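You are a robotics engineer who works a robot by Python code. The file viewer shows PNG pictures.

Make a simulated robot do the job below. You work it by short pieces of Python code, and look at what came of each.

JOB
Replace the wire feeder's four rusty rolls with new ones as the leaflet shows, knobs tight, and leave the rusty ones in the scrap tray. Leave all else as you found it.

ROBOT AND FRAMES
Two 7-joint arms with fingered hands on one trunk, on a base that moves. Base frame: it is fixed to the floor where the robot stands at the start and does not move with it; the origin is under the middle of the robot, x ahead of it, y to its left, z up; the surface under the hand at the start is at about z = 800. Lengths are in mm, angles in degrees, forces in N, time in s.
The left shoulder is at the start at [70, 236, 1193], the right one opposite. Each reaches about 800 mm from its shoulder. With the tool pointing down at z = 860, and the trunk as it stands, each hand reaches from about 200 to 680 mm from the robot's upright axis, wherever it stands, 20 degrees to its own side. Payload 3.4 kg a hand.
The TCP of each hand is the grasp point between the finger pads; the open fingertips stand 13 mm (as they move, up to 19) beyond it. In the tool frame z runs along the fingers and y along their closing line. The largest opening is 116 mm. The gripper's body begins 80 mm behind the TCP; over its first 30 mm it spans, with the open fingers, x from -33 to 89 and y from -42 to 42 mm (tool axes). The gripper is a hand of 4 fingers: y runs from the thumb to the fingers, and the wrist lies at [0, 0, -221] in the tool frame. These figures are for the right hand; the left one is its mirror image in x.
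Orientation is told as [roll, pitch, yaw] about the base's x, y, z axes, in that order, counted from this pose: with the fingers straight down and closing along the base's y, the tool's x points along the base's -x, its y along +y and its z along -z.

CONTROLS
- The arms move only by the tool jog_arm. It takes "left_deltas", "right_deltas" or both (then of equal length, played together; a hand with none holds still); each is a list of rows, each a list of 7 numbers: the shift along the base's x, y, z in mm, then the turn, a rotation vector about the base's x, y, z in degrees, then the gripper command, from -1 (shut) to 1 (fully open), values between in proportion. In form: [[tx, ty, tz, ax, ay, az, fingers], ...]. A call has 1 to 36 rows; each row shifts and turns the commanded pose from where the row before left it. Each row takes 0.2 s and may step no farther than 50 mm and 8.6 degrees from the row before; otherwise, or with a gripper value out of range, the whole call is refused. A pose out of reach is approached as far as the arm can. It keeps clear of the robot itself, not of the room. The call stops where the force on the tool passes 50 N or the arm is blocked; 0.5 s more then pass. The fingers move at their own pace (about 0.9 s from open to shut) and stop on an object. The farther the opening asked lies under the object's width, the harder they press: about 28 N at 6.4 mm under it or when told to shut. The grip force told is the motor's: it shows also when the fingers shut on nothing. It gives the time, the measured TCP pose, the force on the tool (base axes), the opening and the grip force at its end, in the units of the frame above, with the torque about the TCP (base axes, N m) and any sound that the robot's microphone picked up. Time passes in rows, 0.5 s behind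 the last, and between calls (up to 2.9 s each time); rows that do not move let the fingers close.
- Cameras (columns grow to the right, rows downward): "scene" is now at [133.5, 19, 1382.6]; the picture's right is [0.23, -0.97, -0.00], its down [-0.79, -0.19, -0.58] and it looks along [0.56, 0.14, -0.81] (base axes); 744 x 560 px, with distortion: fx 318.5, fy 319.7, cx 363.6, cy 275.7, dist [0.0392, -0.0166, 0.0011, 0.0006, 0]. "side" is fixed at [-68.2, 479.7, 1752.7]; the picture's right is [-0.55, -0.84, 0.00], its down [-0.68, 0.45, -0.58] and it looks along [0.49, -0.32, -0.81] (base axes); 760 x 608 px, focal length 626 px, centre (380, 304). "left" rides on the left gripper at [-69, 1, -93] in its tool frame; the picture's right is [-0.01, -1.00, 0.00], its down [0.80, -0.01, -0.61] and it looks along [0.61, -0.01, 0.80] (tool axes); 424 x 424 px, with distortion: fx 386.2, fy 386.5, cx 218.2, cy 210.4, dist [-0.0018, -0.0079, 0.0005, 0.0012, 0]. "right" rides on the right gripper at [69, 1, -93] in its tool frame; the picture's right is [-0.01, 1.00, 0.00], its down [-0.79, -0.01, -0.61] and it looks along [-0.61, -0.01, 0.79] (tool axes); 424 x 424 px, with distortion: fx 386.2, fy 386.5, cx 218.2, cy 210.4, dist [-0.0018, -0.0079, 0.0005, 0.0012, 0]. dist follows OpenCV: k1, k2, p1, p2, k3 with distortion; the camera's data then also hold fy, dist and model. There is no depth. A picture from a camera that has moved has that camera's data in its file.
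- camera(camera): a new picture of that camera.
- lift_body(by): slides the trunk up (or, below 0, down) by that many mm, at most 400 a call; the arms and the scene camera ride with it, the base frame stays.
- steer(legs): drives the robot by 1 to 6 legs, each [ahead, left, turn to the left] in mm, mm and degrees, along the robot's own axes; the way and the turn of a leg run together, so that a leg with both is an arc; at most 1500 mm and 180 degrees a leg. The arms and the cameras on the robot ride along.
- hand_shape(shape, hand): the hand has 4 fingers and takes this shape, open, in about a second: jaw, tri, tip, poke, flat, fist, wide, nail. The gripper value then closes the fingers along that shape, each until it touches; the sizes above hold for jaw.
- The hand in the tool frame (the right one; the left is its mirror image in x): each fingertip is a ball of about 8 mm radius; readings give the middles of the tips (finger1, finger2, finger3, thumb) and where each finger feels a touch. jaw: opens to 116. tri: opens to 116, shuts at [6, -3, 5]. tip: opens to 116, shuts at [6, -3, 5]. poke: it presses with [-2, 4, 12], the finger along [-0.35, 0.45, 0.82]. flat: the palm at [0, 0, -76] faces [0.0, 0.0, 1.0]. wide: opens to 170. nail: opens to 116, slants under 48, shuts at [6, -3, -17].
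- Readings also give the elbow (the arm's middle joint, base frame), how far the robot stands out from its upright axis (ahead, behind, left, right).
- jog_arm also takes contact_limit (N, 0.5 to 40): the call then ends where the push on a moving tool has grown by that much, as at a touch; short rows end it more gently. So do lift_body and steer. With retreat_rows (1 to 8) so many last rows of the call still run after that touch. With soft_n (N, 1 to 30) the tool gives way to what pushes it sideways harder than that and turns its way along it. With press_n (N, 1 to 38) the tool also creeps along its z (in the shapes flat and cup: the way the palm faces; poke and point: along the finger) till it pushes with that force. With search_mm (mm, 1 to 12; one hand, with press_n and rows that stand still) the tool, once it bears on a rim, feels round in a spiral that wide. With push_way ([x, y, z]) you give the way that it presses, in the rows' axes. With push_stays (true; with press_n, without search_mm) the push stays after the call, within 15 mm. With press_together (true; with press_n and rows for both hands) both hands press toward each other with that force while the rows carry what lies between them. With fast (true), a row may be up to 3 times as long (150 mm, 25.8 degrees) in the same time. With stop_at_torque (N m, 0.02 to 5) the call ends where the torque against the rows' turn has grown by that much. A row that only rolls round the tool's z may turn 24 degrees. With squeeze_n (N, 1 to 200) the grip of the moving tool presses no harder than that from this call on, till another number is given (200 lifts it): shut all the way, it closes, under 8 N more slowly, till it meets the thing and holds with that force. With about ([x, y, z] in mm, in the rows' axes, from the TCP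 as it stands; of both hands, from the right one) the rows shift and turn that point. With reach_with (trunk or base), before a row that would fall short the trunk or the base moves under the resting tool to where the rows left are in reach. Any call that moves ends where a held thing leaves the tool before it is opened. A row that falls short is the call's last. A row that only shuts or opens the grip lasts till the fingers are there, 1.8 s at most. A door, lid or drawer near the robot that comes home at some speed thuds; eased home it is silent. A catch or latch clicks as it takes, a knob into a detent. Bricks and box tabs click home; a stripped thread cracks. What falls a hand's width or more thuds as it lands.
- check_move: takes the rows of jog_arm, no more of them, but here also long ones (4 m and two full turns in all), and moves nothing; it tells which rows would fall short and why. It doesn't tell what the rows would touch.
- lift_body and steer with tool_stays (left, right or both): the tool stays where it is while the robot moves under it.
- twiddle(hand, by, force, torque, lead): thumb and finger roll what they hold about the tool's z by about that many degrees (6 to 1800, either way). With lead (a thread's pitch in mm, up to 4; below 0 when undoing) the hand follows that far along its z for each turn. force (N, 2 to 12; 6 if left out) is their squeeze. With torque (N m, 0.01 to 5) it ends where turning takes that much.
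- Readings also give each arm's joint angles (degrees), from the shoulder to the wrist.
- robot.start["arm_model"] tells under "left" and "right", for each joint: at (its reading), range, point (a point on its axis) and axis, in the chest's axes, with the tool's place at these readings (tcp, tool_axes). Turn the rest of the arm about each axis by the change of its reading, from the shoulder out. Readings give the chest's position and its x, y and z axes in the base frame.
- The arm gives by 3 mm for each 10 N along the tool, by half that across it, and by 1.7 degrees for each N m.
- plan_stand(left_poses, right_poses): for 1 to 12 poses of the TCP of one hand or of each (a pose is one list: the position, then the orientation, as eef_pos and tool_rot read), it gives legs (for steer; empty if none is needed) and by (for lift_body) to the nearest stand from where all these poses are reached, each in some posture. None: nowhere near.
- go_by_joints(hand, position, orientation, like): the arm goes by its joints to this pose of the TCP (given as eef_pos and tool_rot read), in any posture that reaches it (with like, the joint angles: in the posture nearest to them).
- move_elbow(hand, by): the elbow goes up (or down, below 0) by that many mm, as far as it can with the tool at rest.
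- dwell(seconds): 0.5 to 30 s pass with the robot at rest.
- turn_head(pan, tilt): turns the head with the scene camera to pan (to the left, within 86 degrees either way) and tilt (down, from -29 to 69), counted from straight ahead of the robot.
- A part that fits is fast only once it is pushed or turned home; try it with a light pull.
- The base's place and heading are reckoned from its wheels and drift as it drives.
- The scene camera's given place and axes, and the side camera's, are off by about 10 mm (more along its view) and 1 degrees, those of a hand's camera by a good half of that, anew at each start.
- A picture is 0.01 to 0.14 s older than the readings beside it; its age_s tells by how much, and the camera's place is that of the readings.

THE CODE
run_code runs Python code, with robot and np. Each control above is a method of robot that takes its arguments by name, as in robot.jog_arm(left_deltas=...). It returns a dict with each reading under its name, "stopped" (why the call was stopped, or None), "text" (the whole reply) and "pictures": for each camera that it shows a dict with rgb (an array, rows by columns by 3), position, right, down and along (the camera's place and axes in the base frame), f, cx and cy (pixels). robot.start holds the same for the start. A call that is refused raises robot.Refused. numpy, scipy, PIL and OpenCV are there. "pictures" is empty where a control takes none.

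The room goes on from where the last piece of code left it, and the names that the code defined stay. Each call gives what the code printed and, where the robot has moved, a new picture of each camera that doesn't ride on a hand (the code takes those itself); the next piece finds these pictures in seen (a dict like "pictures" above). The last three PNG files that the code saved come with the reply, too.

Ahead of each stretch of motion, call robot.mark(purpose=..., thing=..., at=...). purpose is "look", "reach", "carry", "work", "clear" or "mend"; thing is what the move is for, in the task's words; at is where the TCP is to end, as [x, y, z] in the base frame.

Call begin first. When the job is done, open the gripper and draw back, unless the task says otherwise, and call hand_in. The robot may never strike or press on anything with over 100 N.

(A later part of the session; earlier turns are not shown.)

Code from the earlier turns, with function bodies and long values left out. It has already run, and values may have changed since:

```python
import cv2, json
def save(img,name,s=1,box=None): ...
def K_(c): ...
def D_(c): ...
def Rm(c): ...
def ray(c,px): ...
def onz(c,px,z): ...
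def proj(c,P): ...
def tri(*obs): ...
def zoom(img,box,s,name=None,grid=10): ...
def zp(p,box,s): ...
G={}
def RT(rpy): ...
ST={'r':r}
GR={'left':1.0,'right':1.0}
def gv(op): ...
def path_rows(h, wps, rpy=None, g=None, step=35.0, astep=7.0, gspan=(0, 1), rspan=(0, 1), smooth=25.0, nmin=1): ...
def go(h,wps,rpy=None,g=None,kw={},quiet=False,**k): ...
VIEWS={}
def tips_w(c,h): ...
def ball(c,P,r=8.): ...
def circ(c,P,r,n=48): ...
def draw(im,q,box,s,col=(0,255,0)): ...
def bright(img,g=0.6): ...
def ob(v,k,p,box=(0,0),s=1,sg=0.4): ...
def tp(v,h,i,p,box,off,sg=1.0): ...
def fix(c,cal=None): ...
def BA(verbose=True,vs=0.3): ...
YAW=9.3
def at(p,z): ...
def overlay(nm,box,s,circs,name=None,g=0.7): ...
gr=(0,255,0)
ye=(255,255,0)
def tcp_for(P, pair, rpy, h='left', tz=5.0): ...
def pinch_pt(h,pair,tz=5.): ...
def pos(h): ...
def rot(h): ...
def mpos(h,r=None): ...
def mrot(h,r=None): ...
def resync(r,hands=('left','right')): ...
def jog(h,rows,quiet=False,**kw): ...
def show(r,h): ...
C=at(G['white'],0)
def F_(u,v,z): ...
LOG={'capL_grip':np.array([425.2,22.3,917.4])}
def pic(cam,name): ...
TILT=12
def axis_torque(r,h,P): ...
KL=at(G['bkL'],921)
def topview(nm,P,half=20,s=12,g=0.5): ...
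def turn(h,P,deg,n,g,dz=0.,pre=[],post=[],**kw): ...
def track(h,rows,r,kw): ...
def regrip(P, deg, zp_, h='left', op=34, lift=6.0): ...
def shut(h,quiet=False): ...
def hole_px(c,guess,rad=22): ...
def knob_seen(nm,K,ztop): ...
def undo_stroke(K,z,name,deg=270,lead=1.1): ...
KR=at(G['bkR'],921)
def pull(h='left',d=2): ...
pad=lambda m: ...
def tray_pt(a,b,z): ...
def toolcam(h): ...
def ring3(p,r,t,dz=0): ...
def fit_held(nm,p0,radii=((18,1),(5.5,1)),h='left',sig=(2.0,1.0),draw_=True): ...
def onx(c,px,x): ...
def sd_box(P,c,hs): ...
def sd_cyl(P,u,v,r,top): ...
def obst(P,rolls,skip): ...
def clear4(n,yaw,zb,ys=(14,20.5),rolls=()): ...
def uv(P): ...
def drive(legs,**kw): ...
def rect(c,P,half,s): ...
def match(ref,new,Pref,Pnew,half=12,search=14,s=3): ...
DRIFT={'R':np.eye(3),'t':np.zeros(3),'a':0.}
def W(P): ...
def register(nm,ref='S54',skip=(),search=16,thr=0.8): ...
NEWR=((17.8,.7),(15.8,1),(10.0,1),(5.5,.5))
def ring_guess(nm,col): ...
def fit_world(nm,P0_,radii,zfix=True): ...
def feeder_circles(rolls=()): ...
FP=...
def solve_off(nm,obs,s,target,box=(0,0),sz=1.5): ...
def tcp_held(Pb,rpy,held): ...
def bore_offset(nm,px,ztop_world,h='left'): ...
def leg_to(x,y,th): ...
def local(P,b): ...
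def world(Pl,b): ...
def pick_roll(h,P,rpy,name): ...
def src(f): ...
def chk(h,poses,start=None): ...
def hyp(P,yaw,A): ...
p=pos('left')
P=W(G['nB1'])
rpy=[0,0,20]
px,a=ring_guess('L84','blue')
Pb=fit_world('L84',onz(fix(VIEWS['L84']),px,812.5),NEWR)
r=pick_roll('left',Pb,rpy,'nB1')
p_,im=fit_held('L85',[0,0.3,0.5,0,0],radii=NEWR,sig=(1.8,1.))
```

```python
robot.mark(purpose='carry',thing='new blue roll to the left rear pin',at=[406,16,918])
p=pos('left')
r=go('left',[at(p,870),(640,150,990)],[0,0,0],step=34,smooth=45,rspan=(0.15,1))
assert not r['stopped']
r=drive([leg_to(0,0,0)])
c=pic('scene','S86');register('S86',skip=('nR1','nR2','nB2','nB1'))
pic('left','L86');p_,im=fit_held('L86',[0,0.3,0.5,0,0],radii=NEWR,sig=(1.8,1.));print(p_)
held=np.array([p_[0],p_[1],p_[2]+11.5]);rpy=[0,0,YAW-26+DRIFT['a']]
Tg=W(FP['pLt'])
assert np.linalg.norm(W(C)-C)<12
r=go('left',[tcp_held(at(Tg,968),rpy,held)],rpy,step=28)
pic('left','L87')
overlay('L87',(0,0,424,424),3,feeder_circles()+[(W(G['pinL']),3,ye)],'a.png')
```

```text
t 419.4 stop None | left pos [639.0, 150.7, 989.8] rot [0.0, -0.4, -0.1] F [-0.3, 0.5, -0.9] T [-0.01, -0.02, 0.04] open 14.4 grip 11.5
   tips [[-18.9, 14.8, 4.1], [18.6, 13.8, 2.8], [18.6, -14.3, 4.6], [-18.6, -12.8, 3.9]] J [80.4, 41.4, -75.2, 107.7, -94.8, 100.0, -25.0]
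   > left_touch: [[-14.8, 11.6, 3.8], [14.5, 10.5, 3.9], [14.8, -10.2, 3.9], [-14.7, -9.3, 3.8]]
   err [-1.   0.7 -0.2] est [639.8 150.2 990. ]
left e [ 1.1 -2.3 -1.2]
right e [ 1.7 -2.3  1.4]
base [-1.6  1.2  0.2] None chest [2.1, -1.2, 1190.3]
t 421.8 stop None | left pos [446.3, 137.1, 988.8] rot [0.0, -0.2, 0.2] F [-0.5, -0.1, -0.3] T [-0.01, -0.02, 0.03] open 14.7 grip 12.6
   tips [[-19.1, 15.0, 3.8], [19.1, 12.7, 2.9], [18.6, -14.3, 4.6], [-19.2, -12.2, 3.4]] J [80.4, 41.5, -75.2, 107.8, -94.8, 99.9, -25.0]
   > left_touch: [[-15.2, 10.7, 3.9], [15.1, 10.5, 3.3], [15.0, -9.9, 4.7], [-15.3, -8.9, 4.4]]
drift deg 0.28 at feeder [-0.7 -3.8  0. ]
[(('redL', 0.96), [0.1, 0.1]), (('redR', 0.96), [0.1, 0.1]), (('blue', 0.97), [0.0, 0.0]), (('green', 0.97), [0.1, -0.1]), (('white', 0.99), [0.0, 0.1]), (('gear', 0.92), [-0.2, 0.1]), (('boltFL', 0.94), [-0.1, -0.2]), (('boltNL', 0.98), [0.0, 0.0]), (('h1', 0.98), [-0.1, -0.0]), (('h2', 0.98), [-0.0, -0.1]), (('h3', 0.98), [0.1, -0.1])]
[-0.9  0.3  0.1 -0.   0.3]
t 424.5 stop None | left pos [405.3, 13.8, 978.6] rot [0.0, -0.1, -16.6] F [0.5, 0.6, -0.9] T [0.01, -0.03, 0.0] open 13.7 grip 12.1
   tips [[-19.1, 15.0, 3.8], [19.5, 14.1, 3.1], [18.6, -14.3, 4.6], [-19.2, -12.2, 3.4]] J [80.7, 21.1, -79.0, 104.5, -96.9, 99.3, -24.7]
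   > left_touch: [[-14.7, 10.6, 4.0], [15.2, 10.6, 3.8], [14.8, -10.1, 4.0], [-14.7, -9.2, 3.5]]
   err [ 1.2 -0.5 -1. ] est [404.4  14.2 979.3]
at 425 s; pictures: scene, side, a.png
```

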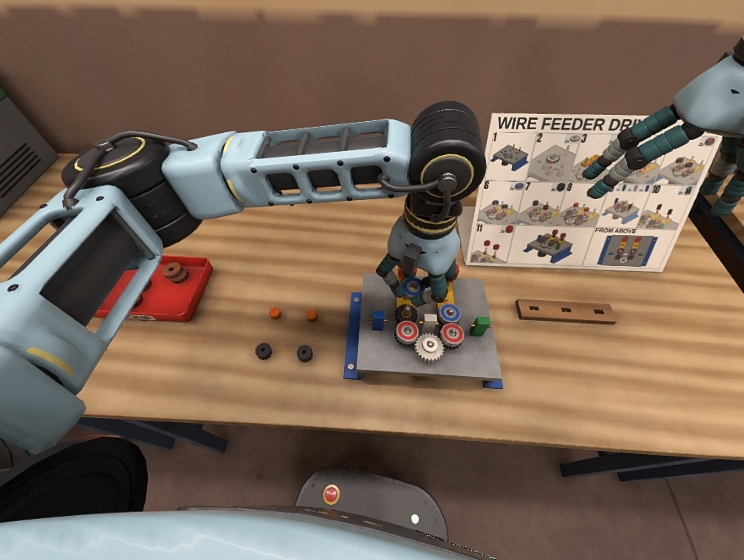

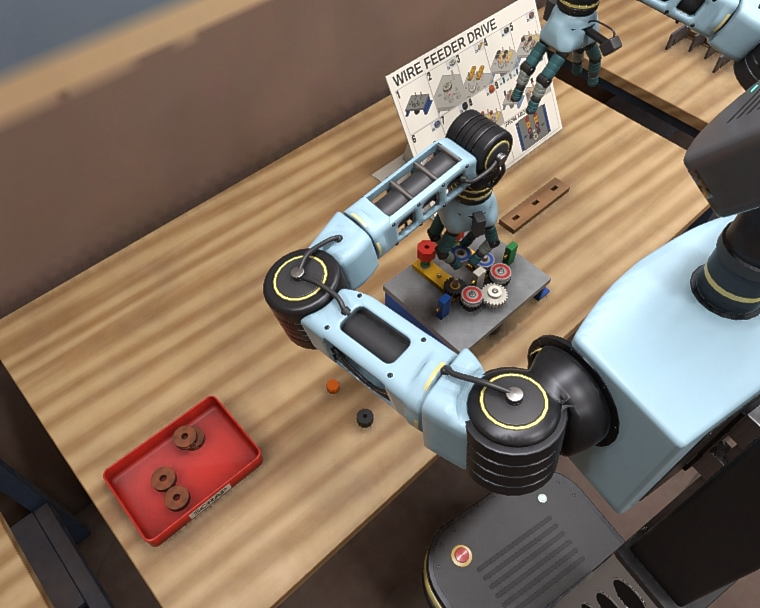

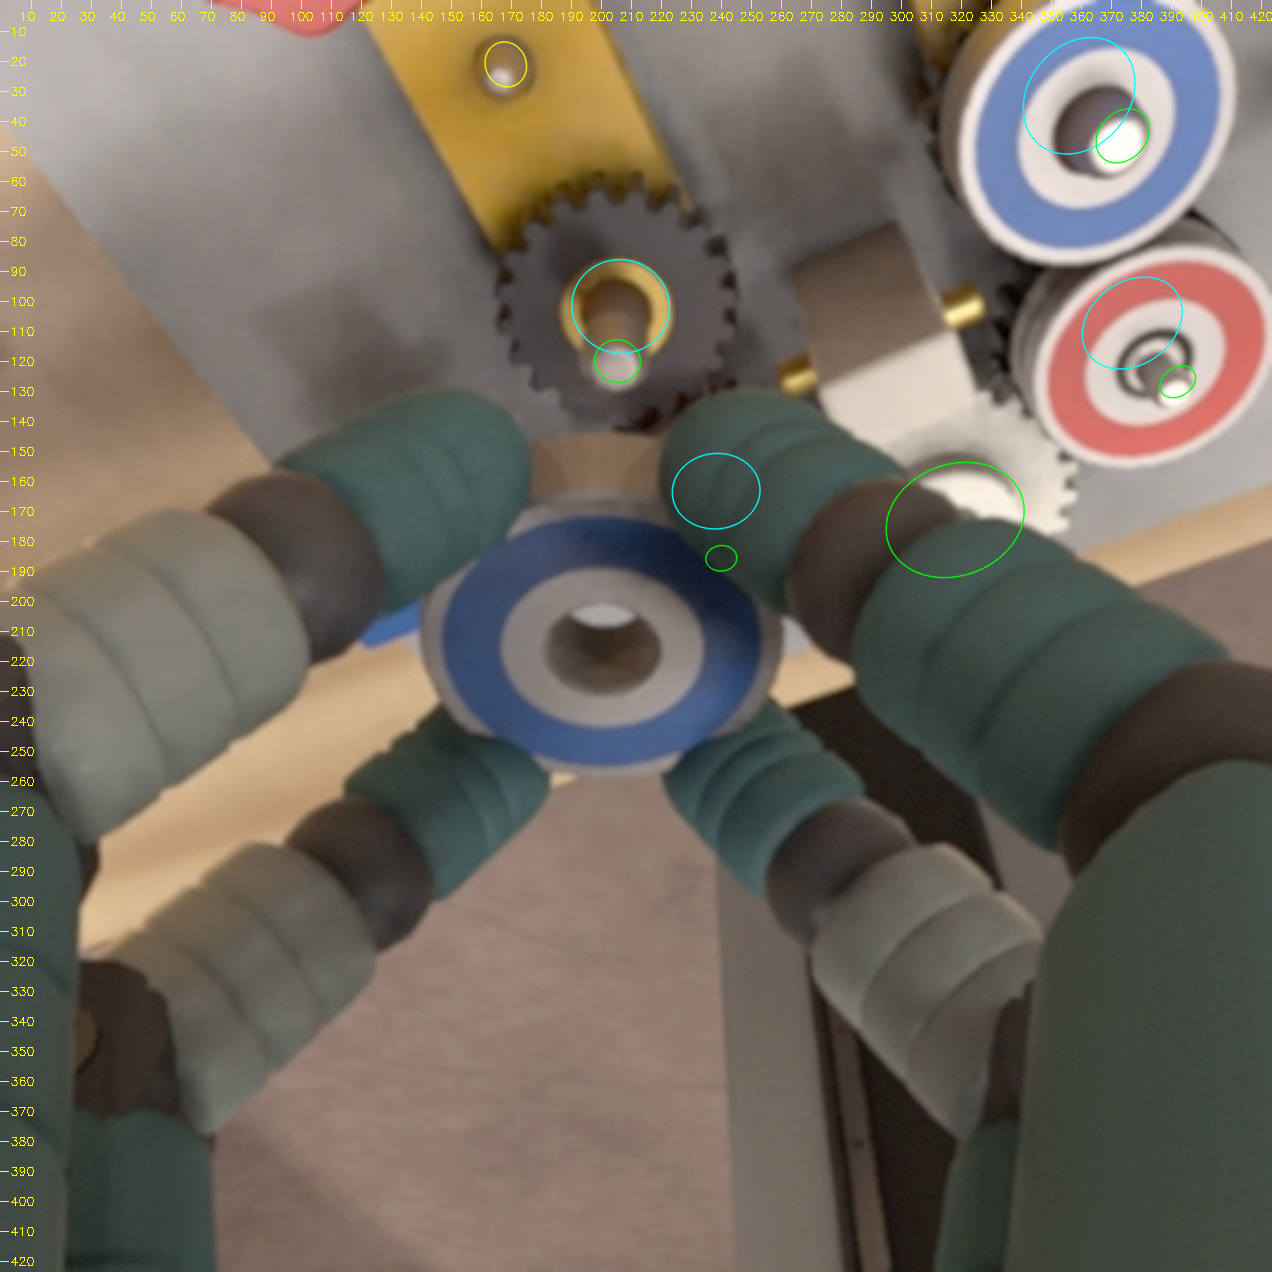

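```python
Tg=solve_off('L87',{'pLt':(616,366),'pLh':(616,311),'pRt':(1119,145),'sRt':(1175,392)},3,FP['pLt'])
p_,im=fit_held('L87',[0,0.3,0.5,0,0],radii=NEWR,sig=(1.8,1.));print(p_)
held=np.array([-0.8,0.1,11.7])
r=go('left',[tcp_held(at(Tg,921),rpy,held)],rpy,step=16)
pic('left','L88')
for nm in ('L87','L88'): print('pivot',nm, proj(fix(VIEWS[nm]),W(G['pinL']))*3+1.5,'hub',proj(fix(VIEWS[nm]),W(FP['pLh']))*3+1.5)
overlay('L88',(0,0,424,424),3,feeder_circles()+[(W(G['pinL']),3,ye)],'a.png')
```

```text
fit [-0.53, 0.25, 0.51, -0.02, 0.01, -0.32] {'pLt': [-0.6, 0.2], 'pLh': [0.6, 0.4], 'pRt': [0.3, -0.0], 'sRt': [-0.4, -0.6]}
target [404.6  14.9 913. ] shift [-0.4  0.6  0.5]
[-0.6  0.1  0.3 -0.9  0.2]
t 426.0 stop None | left pos [404.3, 14.0, 931.9] rot [0.0, -0.1, -16.6] F [0.9, 0.5, -1.4] T [0.05, 0.01, -0.02] open 13.7 grip 12.4
   tips [[-19.1, 15.0, 3.8], [19.5, 14.1, 3.1], [18.6, -14.3, 4.6], [-19.2, -12.2, 3.4]] J [76.7, 21.9, -83.0, 104.5, -101.8, 94.7, -25.3]
   > left_touch: [[-14.7, 10.0, 3.9], [15.3, 10.1, 4.2], [15.5, -11.1, 3.7], [-14.1, -9.9, 4.3]]
   err [ 0.5 -1.  -0.8] est [404.   14.8 932.5]
pivot L87 [[505.8  64.7]] hub [[620.7 307.7]]
pivot L88 [[467.1 155. ]] hub [[615.5 451.4]]
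at 426 s; pictures: scene, side, a.png
```

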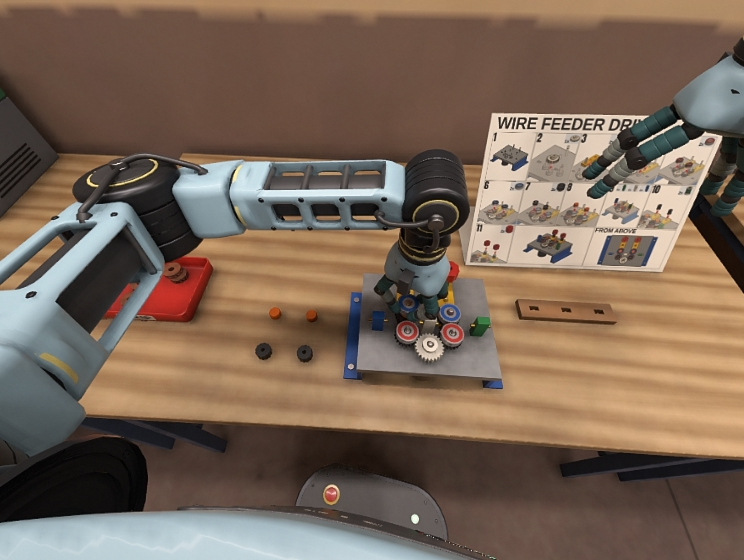

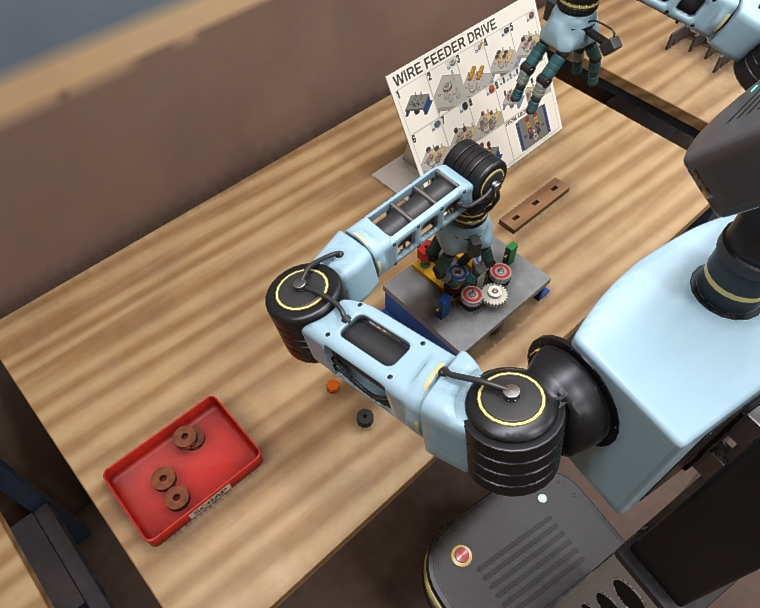

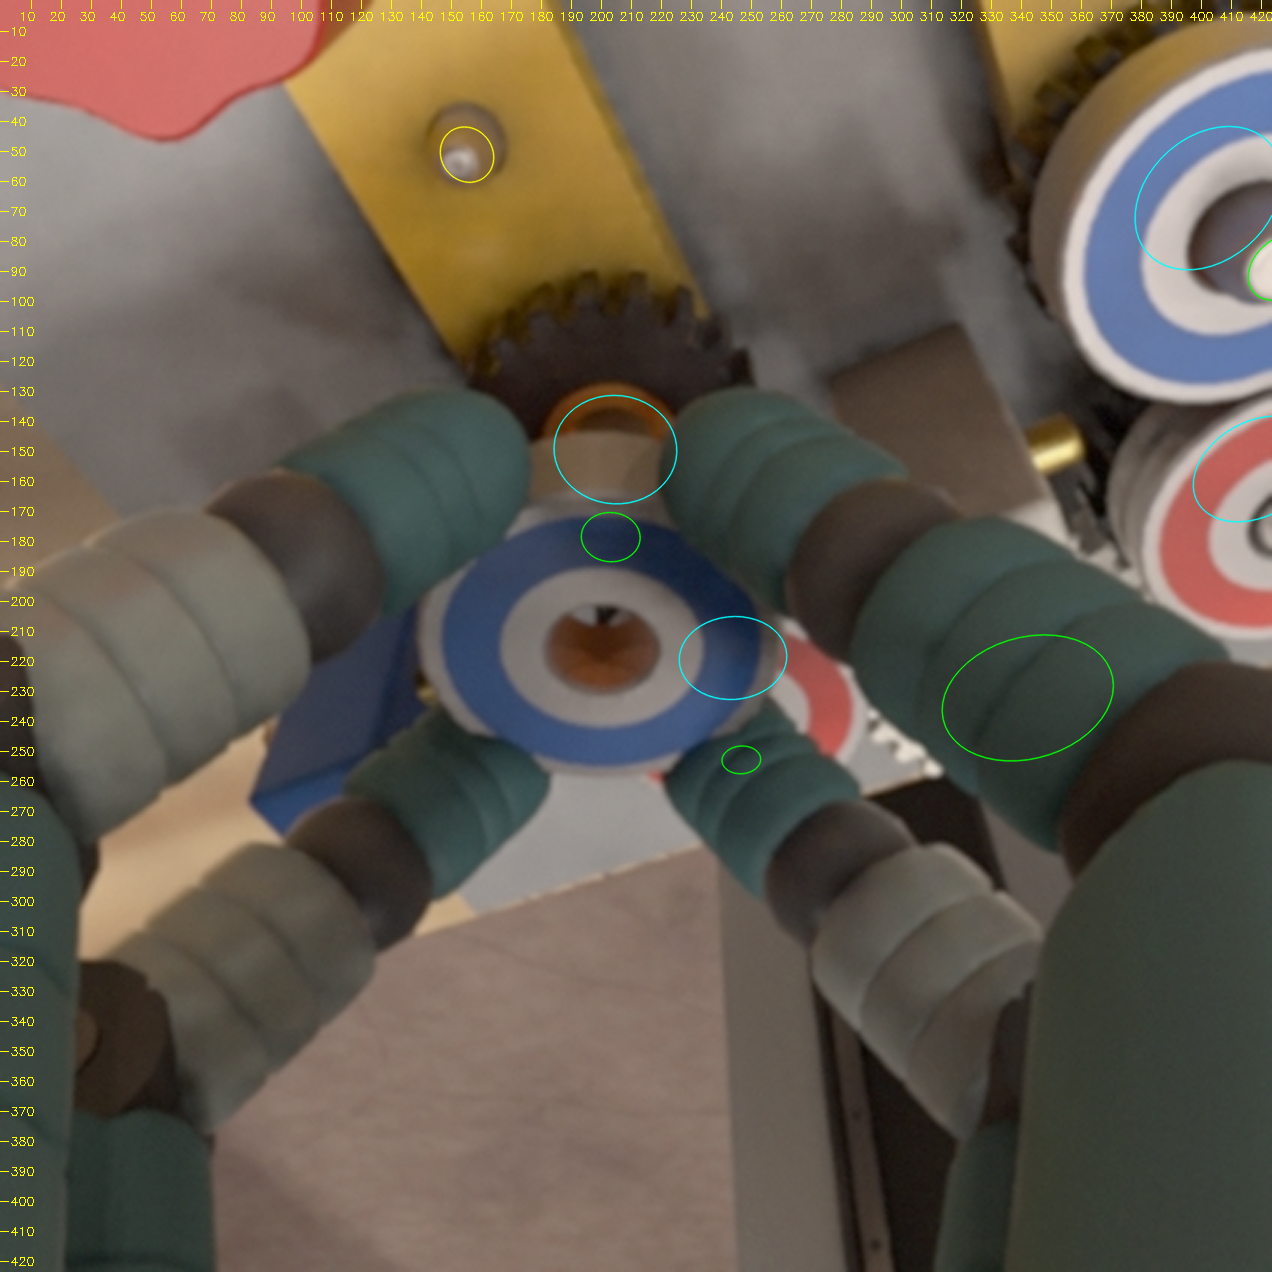

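```python
Tg=np.array([405.5,14.7,912.])
P=tcp_held(at(Tg,914),rpy,held);d=P-pos('left');print(d)
rows=[[d[0]*.6,d[1]*.6,d[2]*.5,0,0,0,-1],[d[0]*.4,d[1]*.4,d[2]*.5,0,0,0,-1]]+[[0,0,-1.25,0,0,0,-1]]*6
r=jog('left',rows,contact_limit=4)
pic('left','L89')
overlay('L89',(0,0,424,424),2,feeder_circles()+[(W(G['pinL']),3,ye)],'a.png')
```

```text
[ 0.8  0.1 -6.8]
t 428.2 stop None | left pos [405.4, 14.6, 920.5] rot [0.0, -0.1, -16.6] F [0.0, -0.8, -1.3] T [-0.01, -0.01, -0.02] open 13.8 grip 12.2
   tips [[-19.1, 15.0, 3.8], [19.5, 14.1, 3.1], [18.6, -14.3, 4.6], [-19.2, -12.2, 3.4]] J [75.7, 21.8, -84.0, 103.8, -103.0, 93.4, -25.8]
   > left_touch: [[-15.3, 9.9, 3.9], [15.2, 10.0, 4.1], [14.6, -9.8, 4.2], [-15.0, -10.0, 3.6]]
   err [ 0.7 -0.2  2.3] est [404.9  14.8 918.8]
at 428 s; pictures: scene, side, a.png
```

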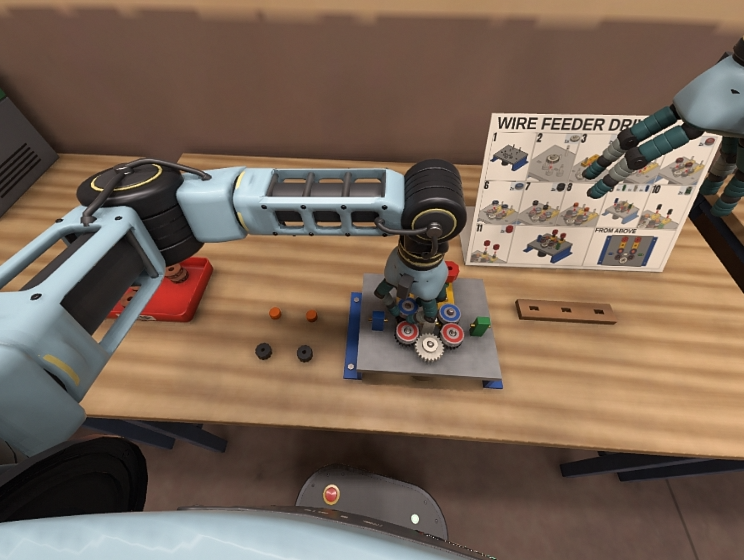

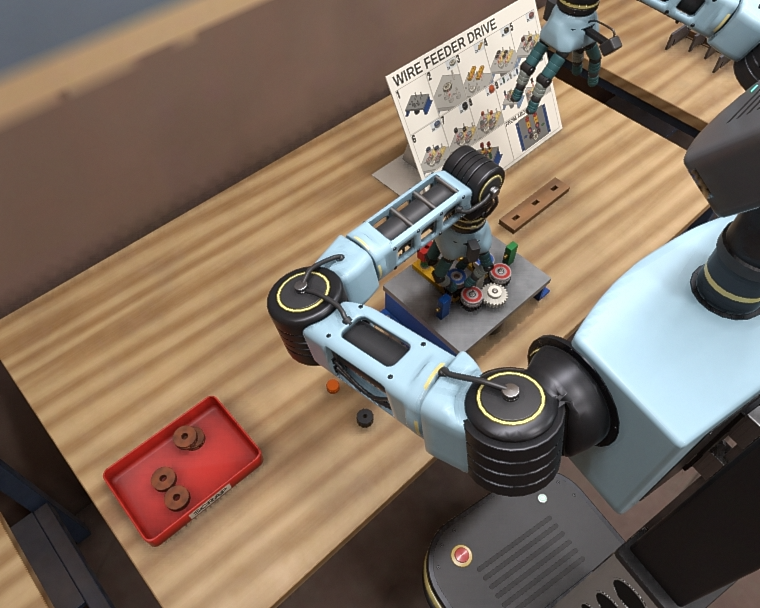

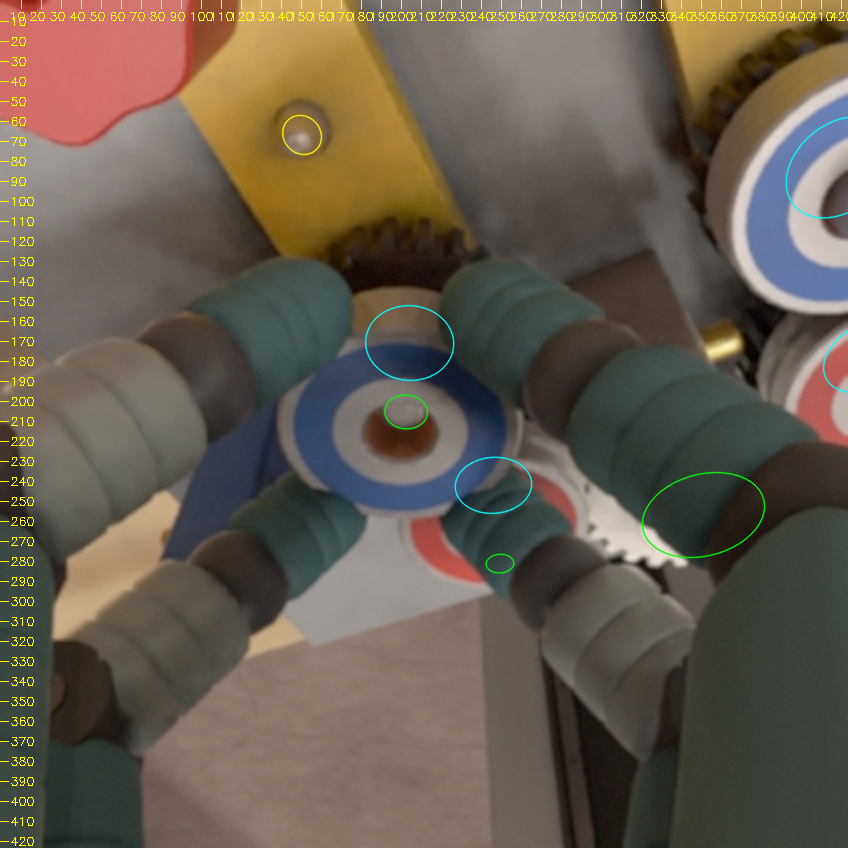

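```python
r=jog('left',[[0,0,-1,0,0,0,-1]],quiet=True);print(mpos('left'),r['left_force'])
LOG['pL_ins']=pos('left')
robot.mark(purpose='clear',thing='new blue roll on the left rear pin',at=[405,15,980])
r=jog('left',[[0,0,0,0,0,0,gv(23)],[0,0,0,0,0,0,gv(23)]])
pic('left','L90')
p_,im=fit_held('L90',[0,0.3,13,0,0],radii=NEWR,sig=(1.8,1.));print(p_, 'top z',pos('left')[2]-p_[2])
save(VIEWS['L90']['rgb'],'a.png',2);save(im,'b.png')
```

```text
[404.3  14.6 917.7] [0.2, -0.7, -0.4]
t 430.5 stop None | left pos [404.3, 14.6, 918.1] rot [0.0, -0.1, -16.6] F [0.0, 0.7, 0.8] T [-0.02, -0.02, 0.05] open 23.3 grip 0.1
   tips [[-18.2, 18.8, 5.4], [19.2, 19.5, 4.6], [18.8, -19.3, 3.3], [-19.2, -19.0, 4.2]] J [75.7, 21.8, -84.1, 103.8, -103.1, 93.4, -25.8]
   > left_mean force: [-0.14, -0.04, -0.23]
   > right_mean force: [-0.15, -0.11, -0.19]
   err [-0.4 -0.1  0.3] est [404.6  14.7 917.8]
[-0.9  0.3 13.3  0.5 -0.4] top z 904.5480545885771
at 431 s; pictures: scene, side, a.png, b.png
```

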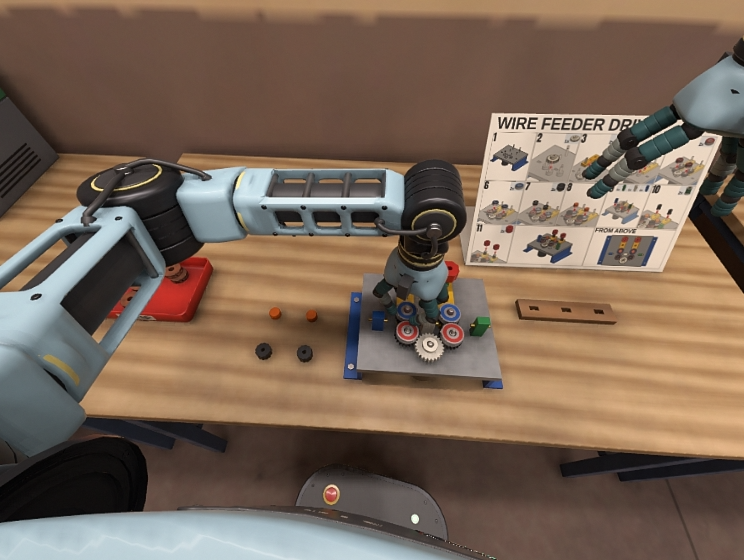

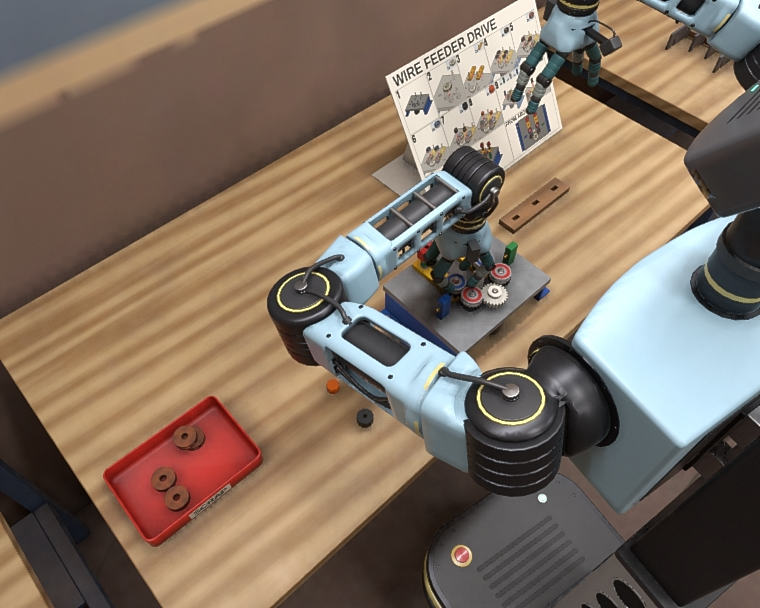

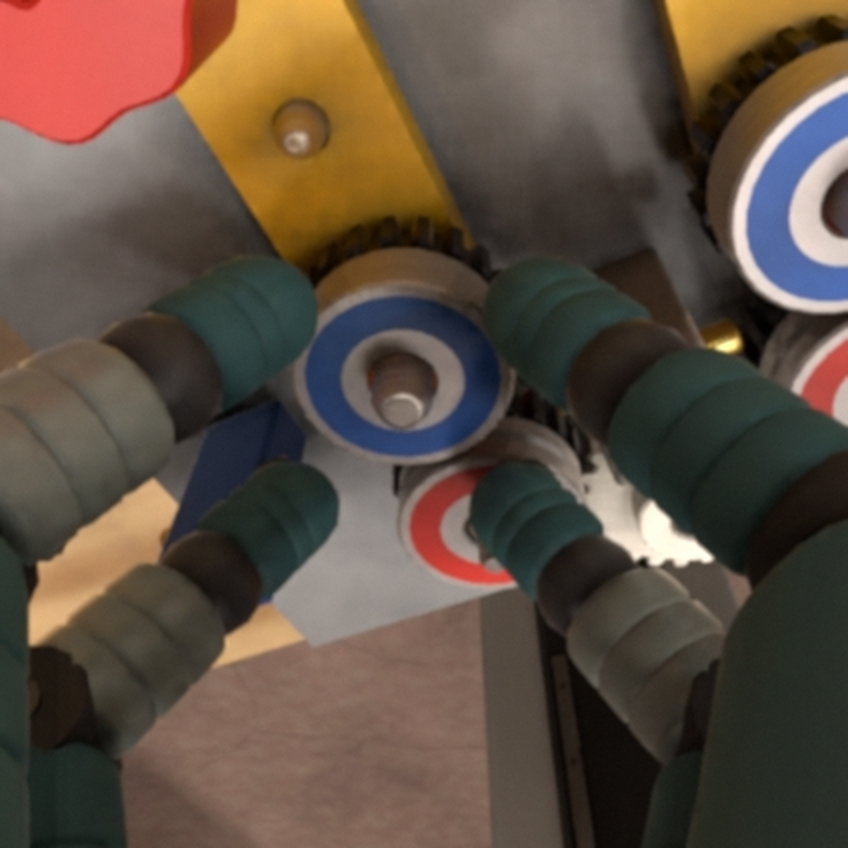

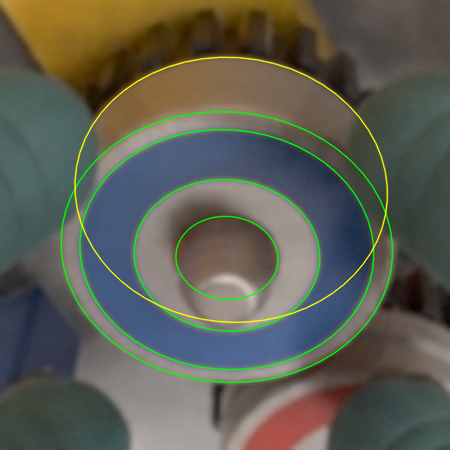

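```python
nms=['L13','L14','L15','L16','L17','LU5a','LU5b','L22','L23','L24','L25','L26','RU5a','L27','L28','L29']
ims=[]
for nm in nms:
    c=VIEWS[nm];im=bright(c['rgb'],.7).copy()
    cv2.putText(im,nm+' '+str(np.round(c['left_pos']))+str(np.round(c['left_rot'])),(3,415),0,0.42,(255,255,0),1)
    ims.append(im);print(nm,c['left_pos'],c['left_rot'],c['left_tips'].tolist())
save(np.vstack([np.hstack(ims[i*4:i*4+4]) for i in range(4)]),'a.png')
print(KL,KR,TILT)
```

```text
L13 [426.7 202.3 841. ] [0.2 0.2 9.2] [[-18.9, 22.8, 5.1], [18.8, 24.2, 5.1], [20.1, -23.4, 4.8], [-19.2, -24.1, 5.2]]
L14 [375.1  28.7 953.7] [   0.    12.  -110.7] [[-18.9, 24.1, 4.8], [19.3, 25.8, 4.9], [19.1, -25.6, 5.1], [-19.2, -24.1, 5.2]]
L15 [375.8  28.1 929.7] [   0.1   12.  -110.6] [[-18.5, 17.6, 3.7], [19.1, 4.4, 3.8], [19.5, -4.8, 4.8], [-18.7, -19.2, 3.1]]
L16 [372.8  29.  929.6] [ -0.2  12.2 -99.6] [[-18.8, 17.1, 4.2], [19.1, 4.4, 3.8], [19.5, -4.8, 4.8], [-18.7, -19.2, 3.1]]
L17 [365.3  29.  929.4] [ -0.1  12.2 -74.5] [[-18.8, 17.1, 4.2], [19.1, 4.4, 3.8], [19.5, -4.8, 4.8], [-17.3, -18.9, 3.6]]
LU5a [375.1  28.3 934. ] [  -0.3   12.2 -110.2] [[-18.6, 24.9, 5.4], [19.0, 24.4, 3.6], [18.6, -25.3, 4.0], [-18.3, -25.1, 4.1]]
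LU5b [385.5   6.6 936.2] [ -0.3  12.1 159.9] [[-19.4, 18.4, 4.1], [18.9, 4.6, 4.1], [19.0, -3.6, 4.1], [-19.0, -17.9, 3.2]]
L22 [385.6   6.5 952.2] [ -0.2  12.1 159.9] [[-19.4, 18.4, 4.1], [18.9, 4.6, 4.1], [19.0, -3.6, 4.1], [-19.0, -17.9, 3.2]]
L23 [295.3 257.2 824.7] [ 0.  12.   9.3] [[-19.8, 17.4, 3.8], [18.9, 4.6, 4.1], [19.0, -3.6, 4.1], [-18.7, -17.9, 3.1]]
L24 [295.7 257.  852.6] [ 0.1 11.9  9.3] [[-18.5, 25.1, 4.2], [18.2, 25.2, 5.1], [19.7, -24.9, 4.7], [-17.6, -25.6, 4.4]]
L25 [397.6 -53.4 950.6] [  -0.1   12.  -160.7] [[-18.5, 25.1, 4.2], [18.2, 25.2, 5.1], [19.7, -24.9, 4.7], [-17.6, -25.6, 4.4]]
L26 [396.9 -52.8 930.1] [  -0.2   12.1 -160.6] [[-19.5, 19.0, 4.0], [19.5, 4.8, 4.8], [18.7, -4.5, 4.3], [-18.0, -17.7, 2.9]]
RU5a [397.7 -53.7 932.9] [  -0.1   11.9 -161. ] [[-19.0, 25.1, 5.4], [19.5, 25.2, 4.1], [18.4, -24.5, 5.2], [-18.8, -25.0, 5.7]]
L27 [392.9 -46.6 929.7] [  -0.1   12.1 -135.7] [[-19.5, 19.0, 4.0], [19.5, 4.8, 4.8], [18.7, -4.5, 4.3], [-17.9, -17.8, 4.2]]
L28 [393.2 -71.9 934.9] [ -0.1  11.9 137. ] [[-18.6, 18.1, 3.9], [18.6, 4.0, 4.2], [18.4, -4.6, 4.2], [-19.1, -19.4, 2.5]]
L29 [307.7 183.2 823.1] [-0.  12.   9.2] [[-19.2, 17.5, 4.4], [18.6, 4.0, 4.2], [18.4, -4.6, 4.2], [-19.1, -19.4, 2.5]]
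[369.4  12.  921. ] [380.9 -59.3 921. ] 12
at 431 s; pictures: a.png
```

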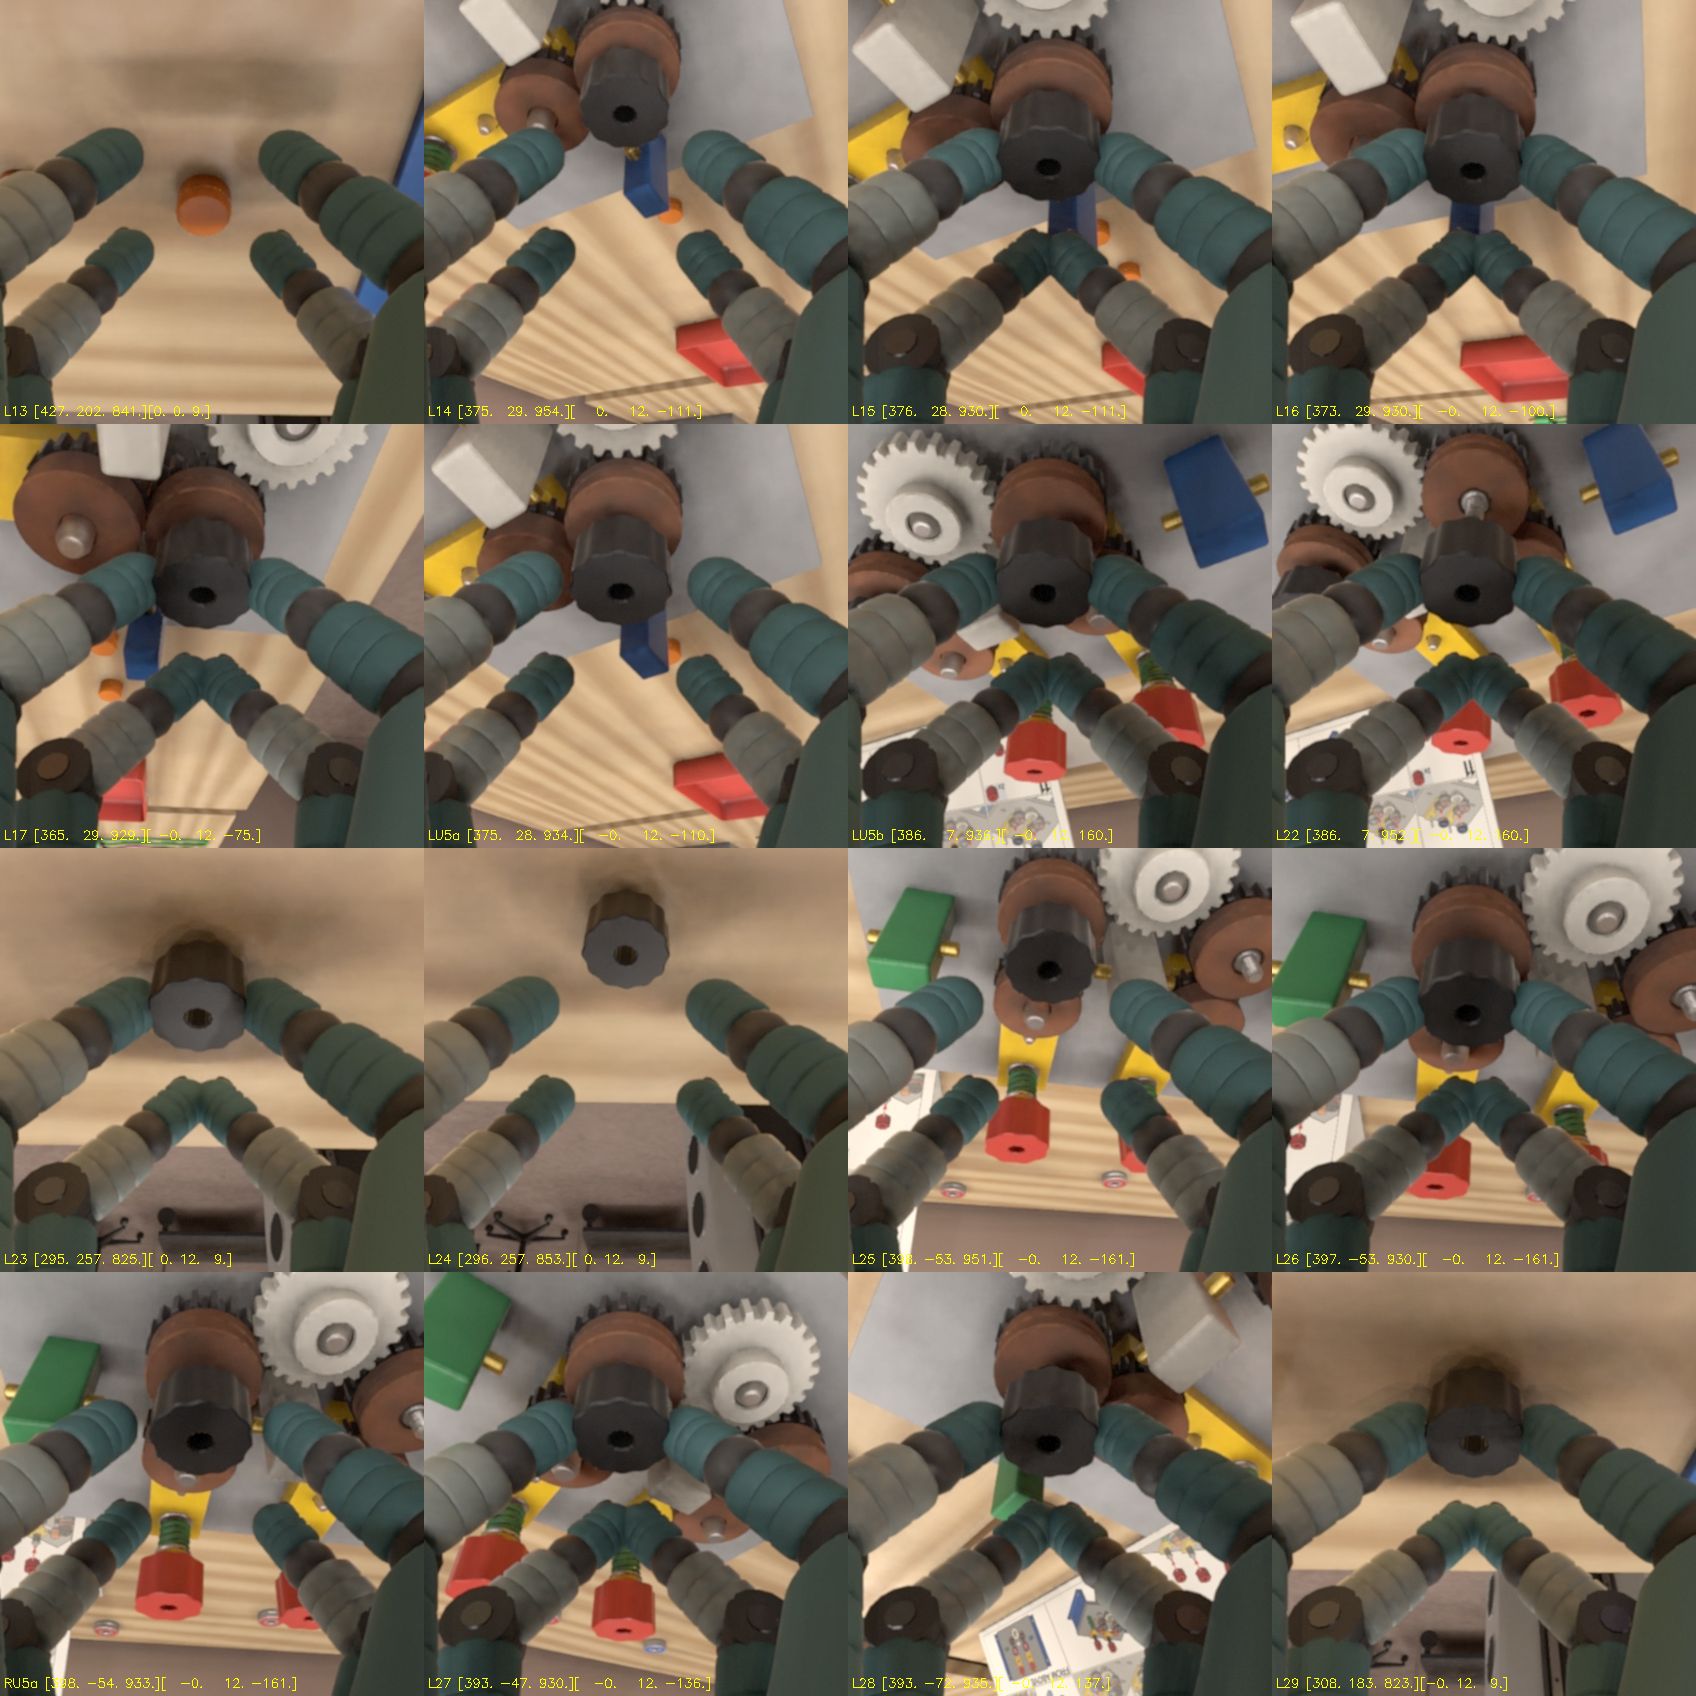

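```python
KRp=W([325,186,817.2]);KLp=W([312.6,260.1,817.2]);KR=W([380.9,-59.3,921]);KL=W([369.2,11.9,921])
YW=YAW+DRIFT['a']
rpy=[0,12,60]
p=pos('left')
ps=[(at(p,965),[0,0,-16]),((350,120,955),[0,6,30]),(tcp_for(at(KRp,850),-19,rpy),rpy),(tcp_for(KRp,-19,rpy),rpy),(tcp_for(at(KRp,960),-19,[0,12,80]),[0,12,80])]
for y in (128,60,0,-60,-120,-170): ps.append((tcp_for(at(KR,925 if y<128 else 960),-19,[0,12,YW+y]),[0,12,YW+y]))
chk('left',ps)
c=fix(VIEWS['S86'])
im=overlay('S86',(230,280,350,380),8,[(at(KRp,823.3),13,gr),(at(KLp,823.3),13,gr),(W([396.5,273.5,815]),11,gr),(W([408.5,199.5,815]),11,gr)],'a.png')
```

```text
every row is in reach
left fingertips at the last pose, as now bent (base frame): [[387.0, -82.0, 925.0], [422.0, -69.0, 934.0], [409.0, -33.0, 934.0], [374.0, -46.0, 926.0]]
at 431 s; pictures: scene, side, a.png
```

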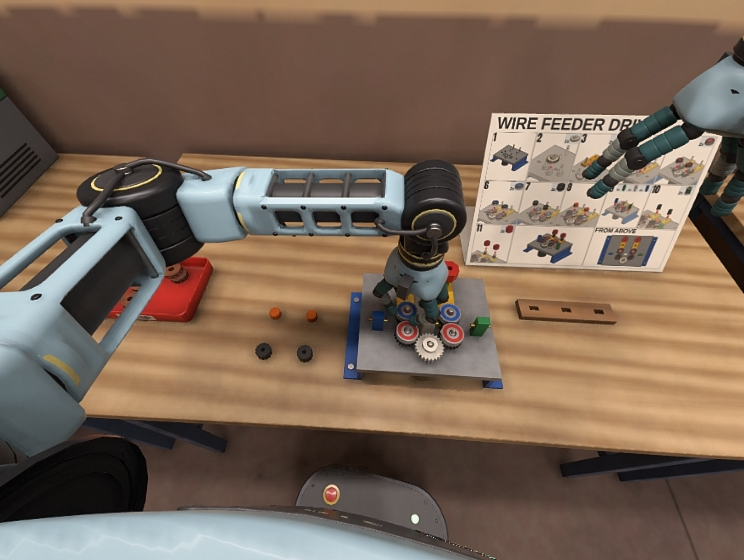

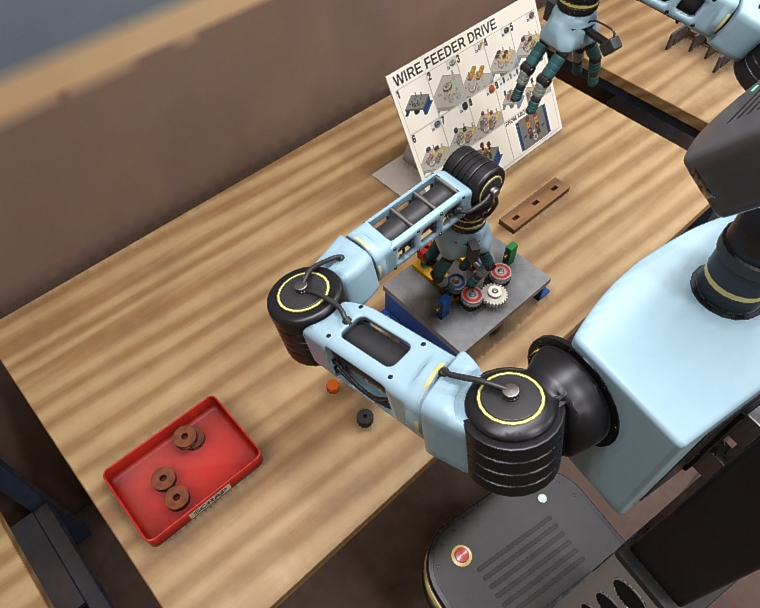

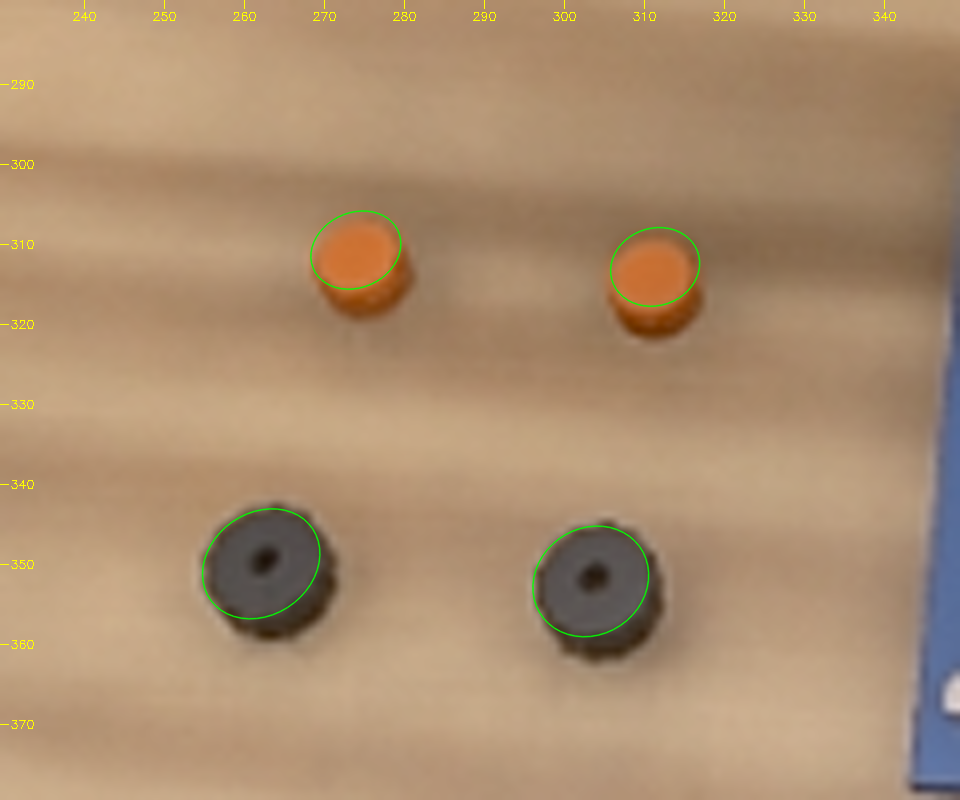

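```python
p=pos('left')
r=go('left',[at(p,950),(395,40,985)],[0,2,-8],gv(60),step=22,rspan=(0.4,1),gspan=(0.4,1))
assert not r['stopped']
robot.mark(purpose='reach',thing='right black knob',at=tcp_for(KRp,-19,rpy).tolist())
r=robot.hand_shape(shape='tip',hand='left');ST['r']=r;GR['left']=1.0
Ph=tcp_for(at(KRp,848),-19,rpy)
r=go('left',[(Ph[0]+8,Ph[1]-10,945),Ph],rpy,gv(34),step=28,smooth=45,rspan=(0,0.85),gspan=(0,0.5),kw=dict(squeeze_n=200))
pic('left','L91');print(knob_seen('L91',KRp,823.3),KRp)
overlay('L91',(0,0,424,424),2,[(at(KRp,823.3),13,gr),(at(KRp,823.3),3,gr),(at(KRp,801),13,ye)],'a.png')
```

```text
t 431.8 stop None | left pos [395.6, 38.4, 983.7] rot [-0.4, 1.9, -7.9] F [0.9, -0.4, -0.2] T [0.0, 0.0, 0.0] open 58.9 grip 0.1
   tips [[-18.6, 37.9, 5.2], [18.3, 37.8, 4.4], [18.6, -38.3, 4.3], [-19.1, -38.8, 5.2]] J [80.3, 25.9, -77.4, 108.4, -94.0, 100.8, -16.9]
   err [ 0.6 -1.6 -1.3] est [395.1  39.6 984.7]
t 436.8 stop None | left pos [314.6, 165.9, 856.8] rot [0.1, 11.9, 60.0] F [-0.7, -0.1, -0.5] T [-0.03, 0.03, 0.02] open 34.2 grip 0.1
   tips [[-19.4, 24.9, 5.0], [18.6, 24.7, 5.2], [19.0, -24.6, 4.8], [-18.5, -25.5, 3.6]] J [56.2, 64.5, -79.2, 131.1, -104.1, 77.6, 34.6]
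   err [ 0.1 -0.8 -0. ] est [314.5 166.5 856.8]
(array([324.7, 181. , 820.9]), array([325.5, 182.4, 823.3]), array([207.8,  97.8]), np.int32(323)) [323.3 181.9 817.2]
at 437 s; pictures: scene, side, a.png
```

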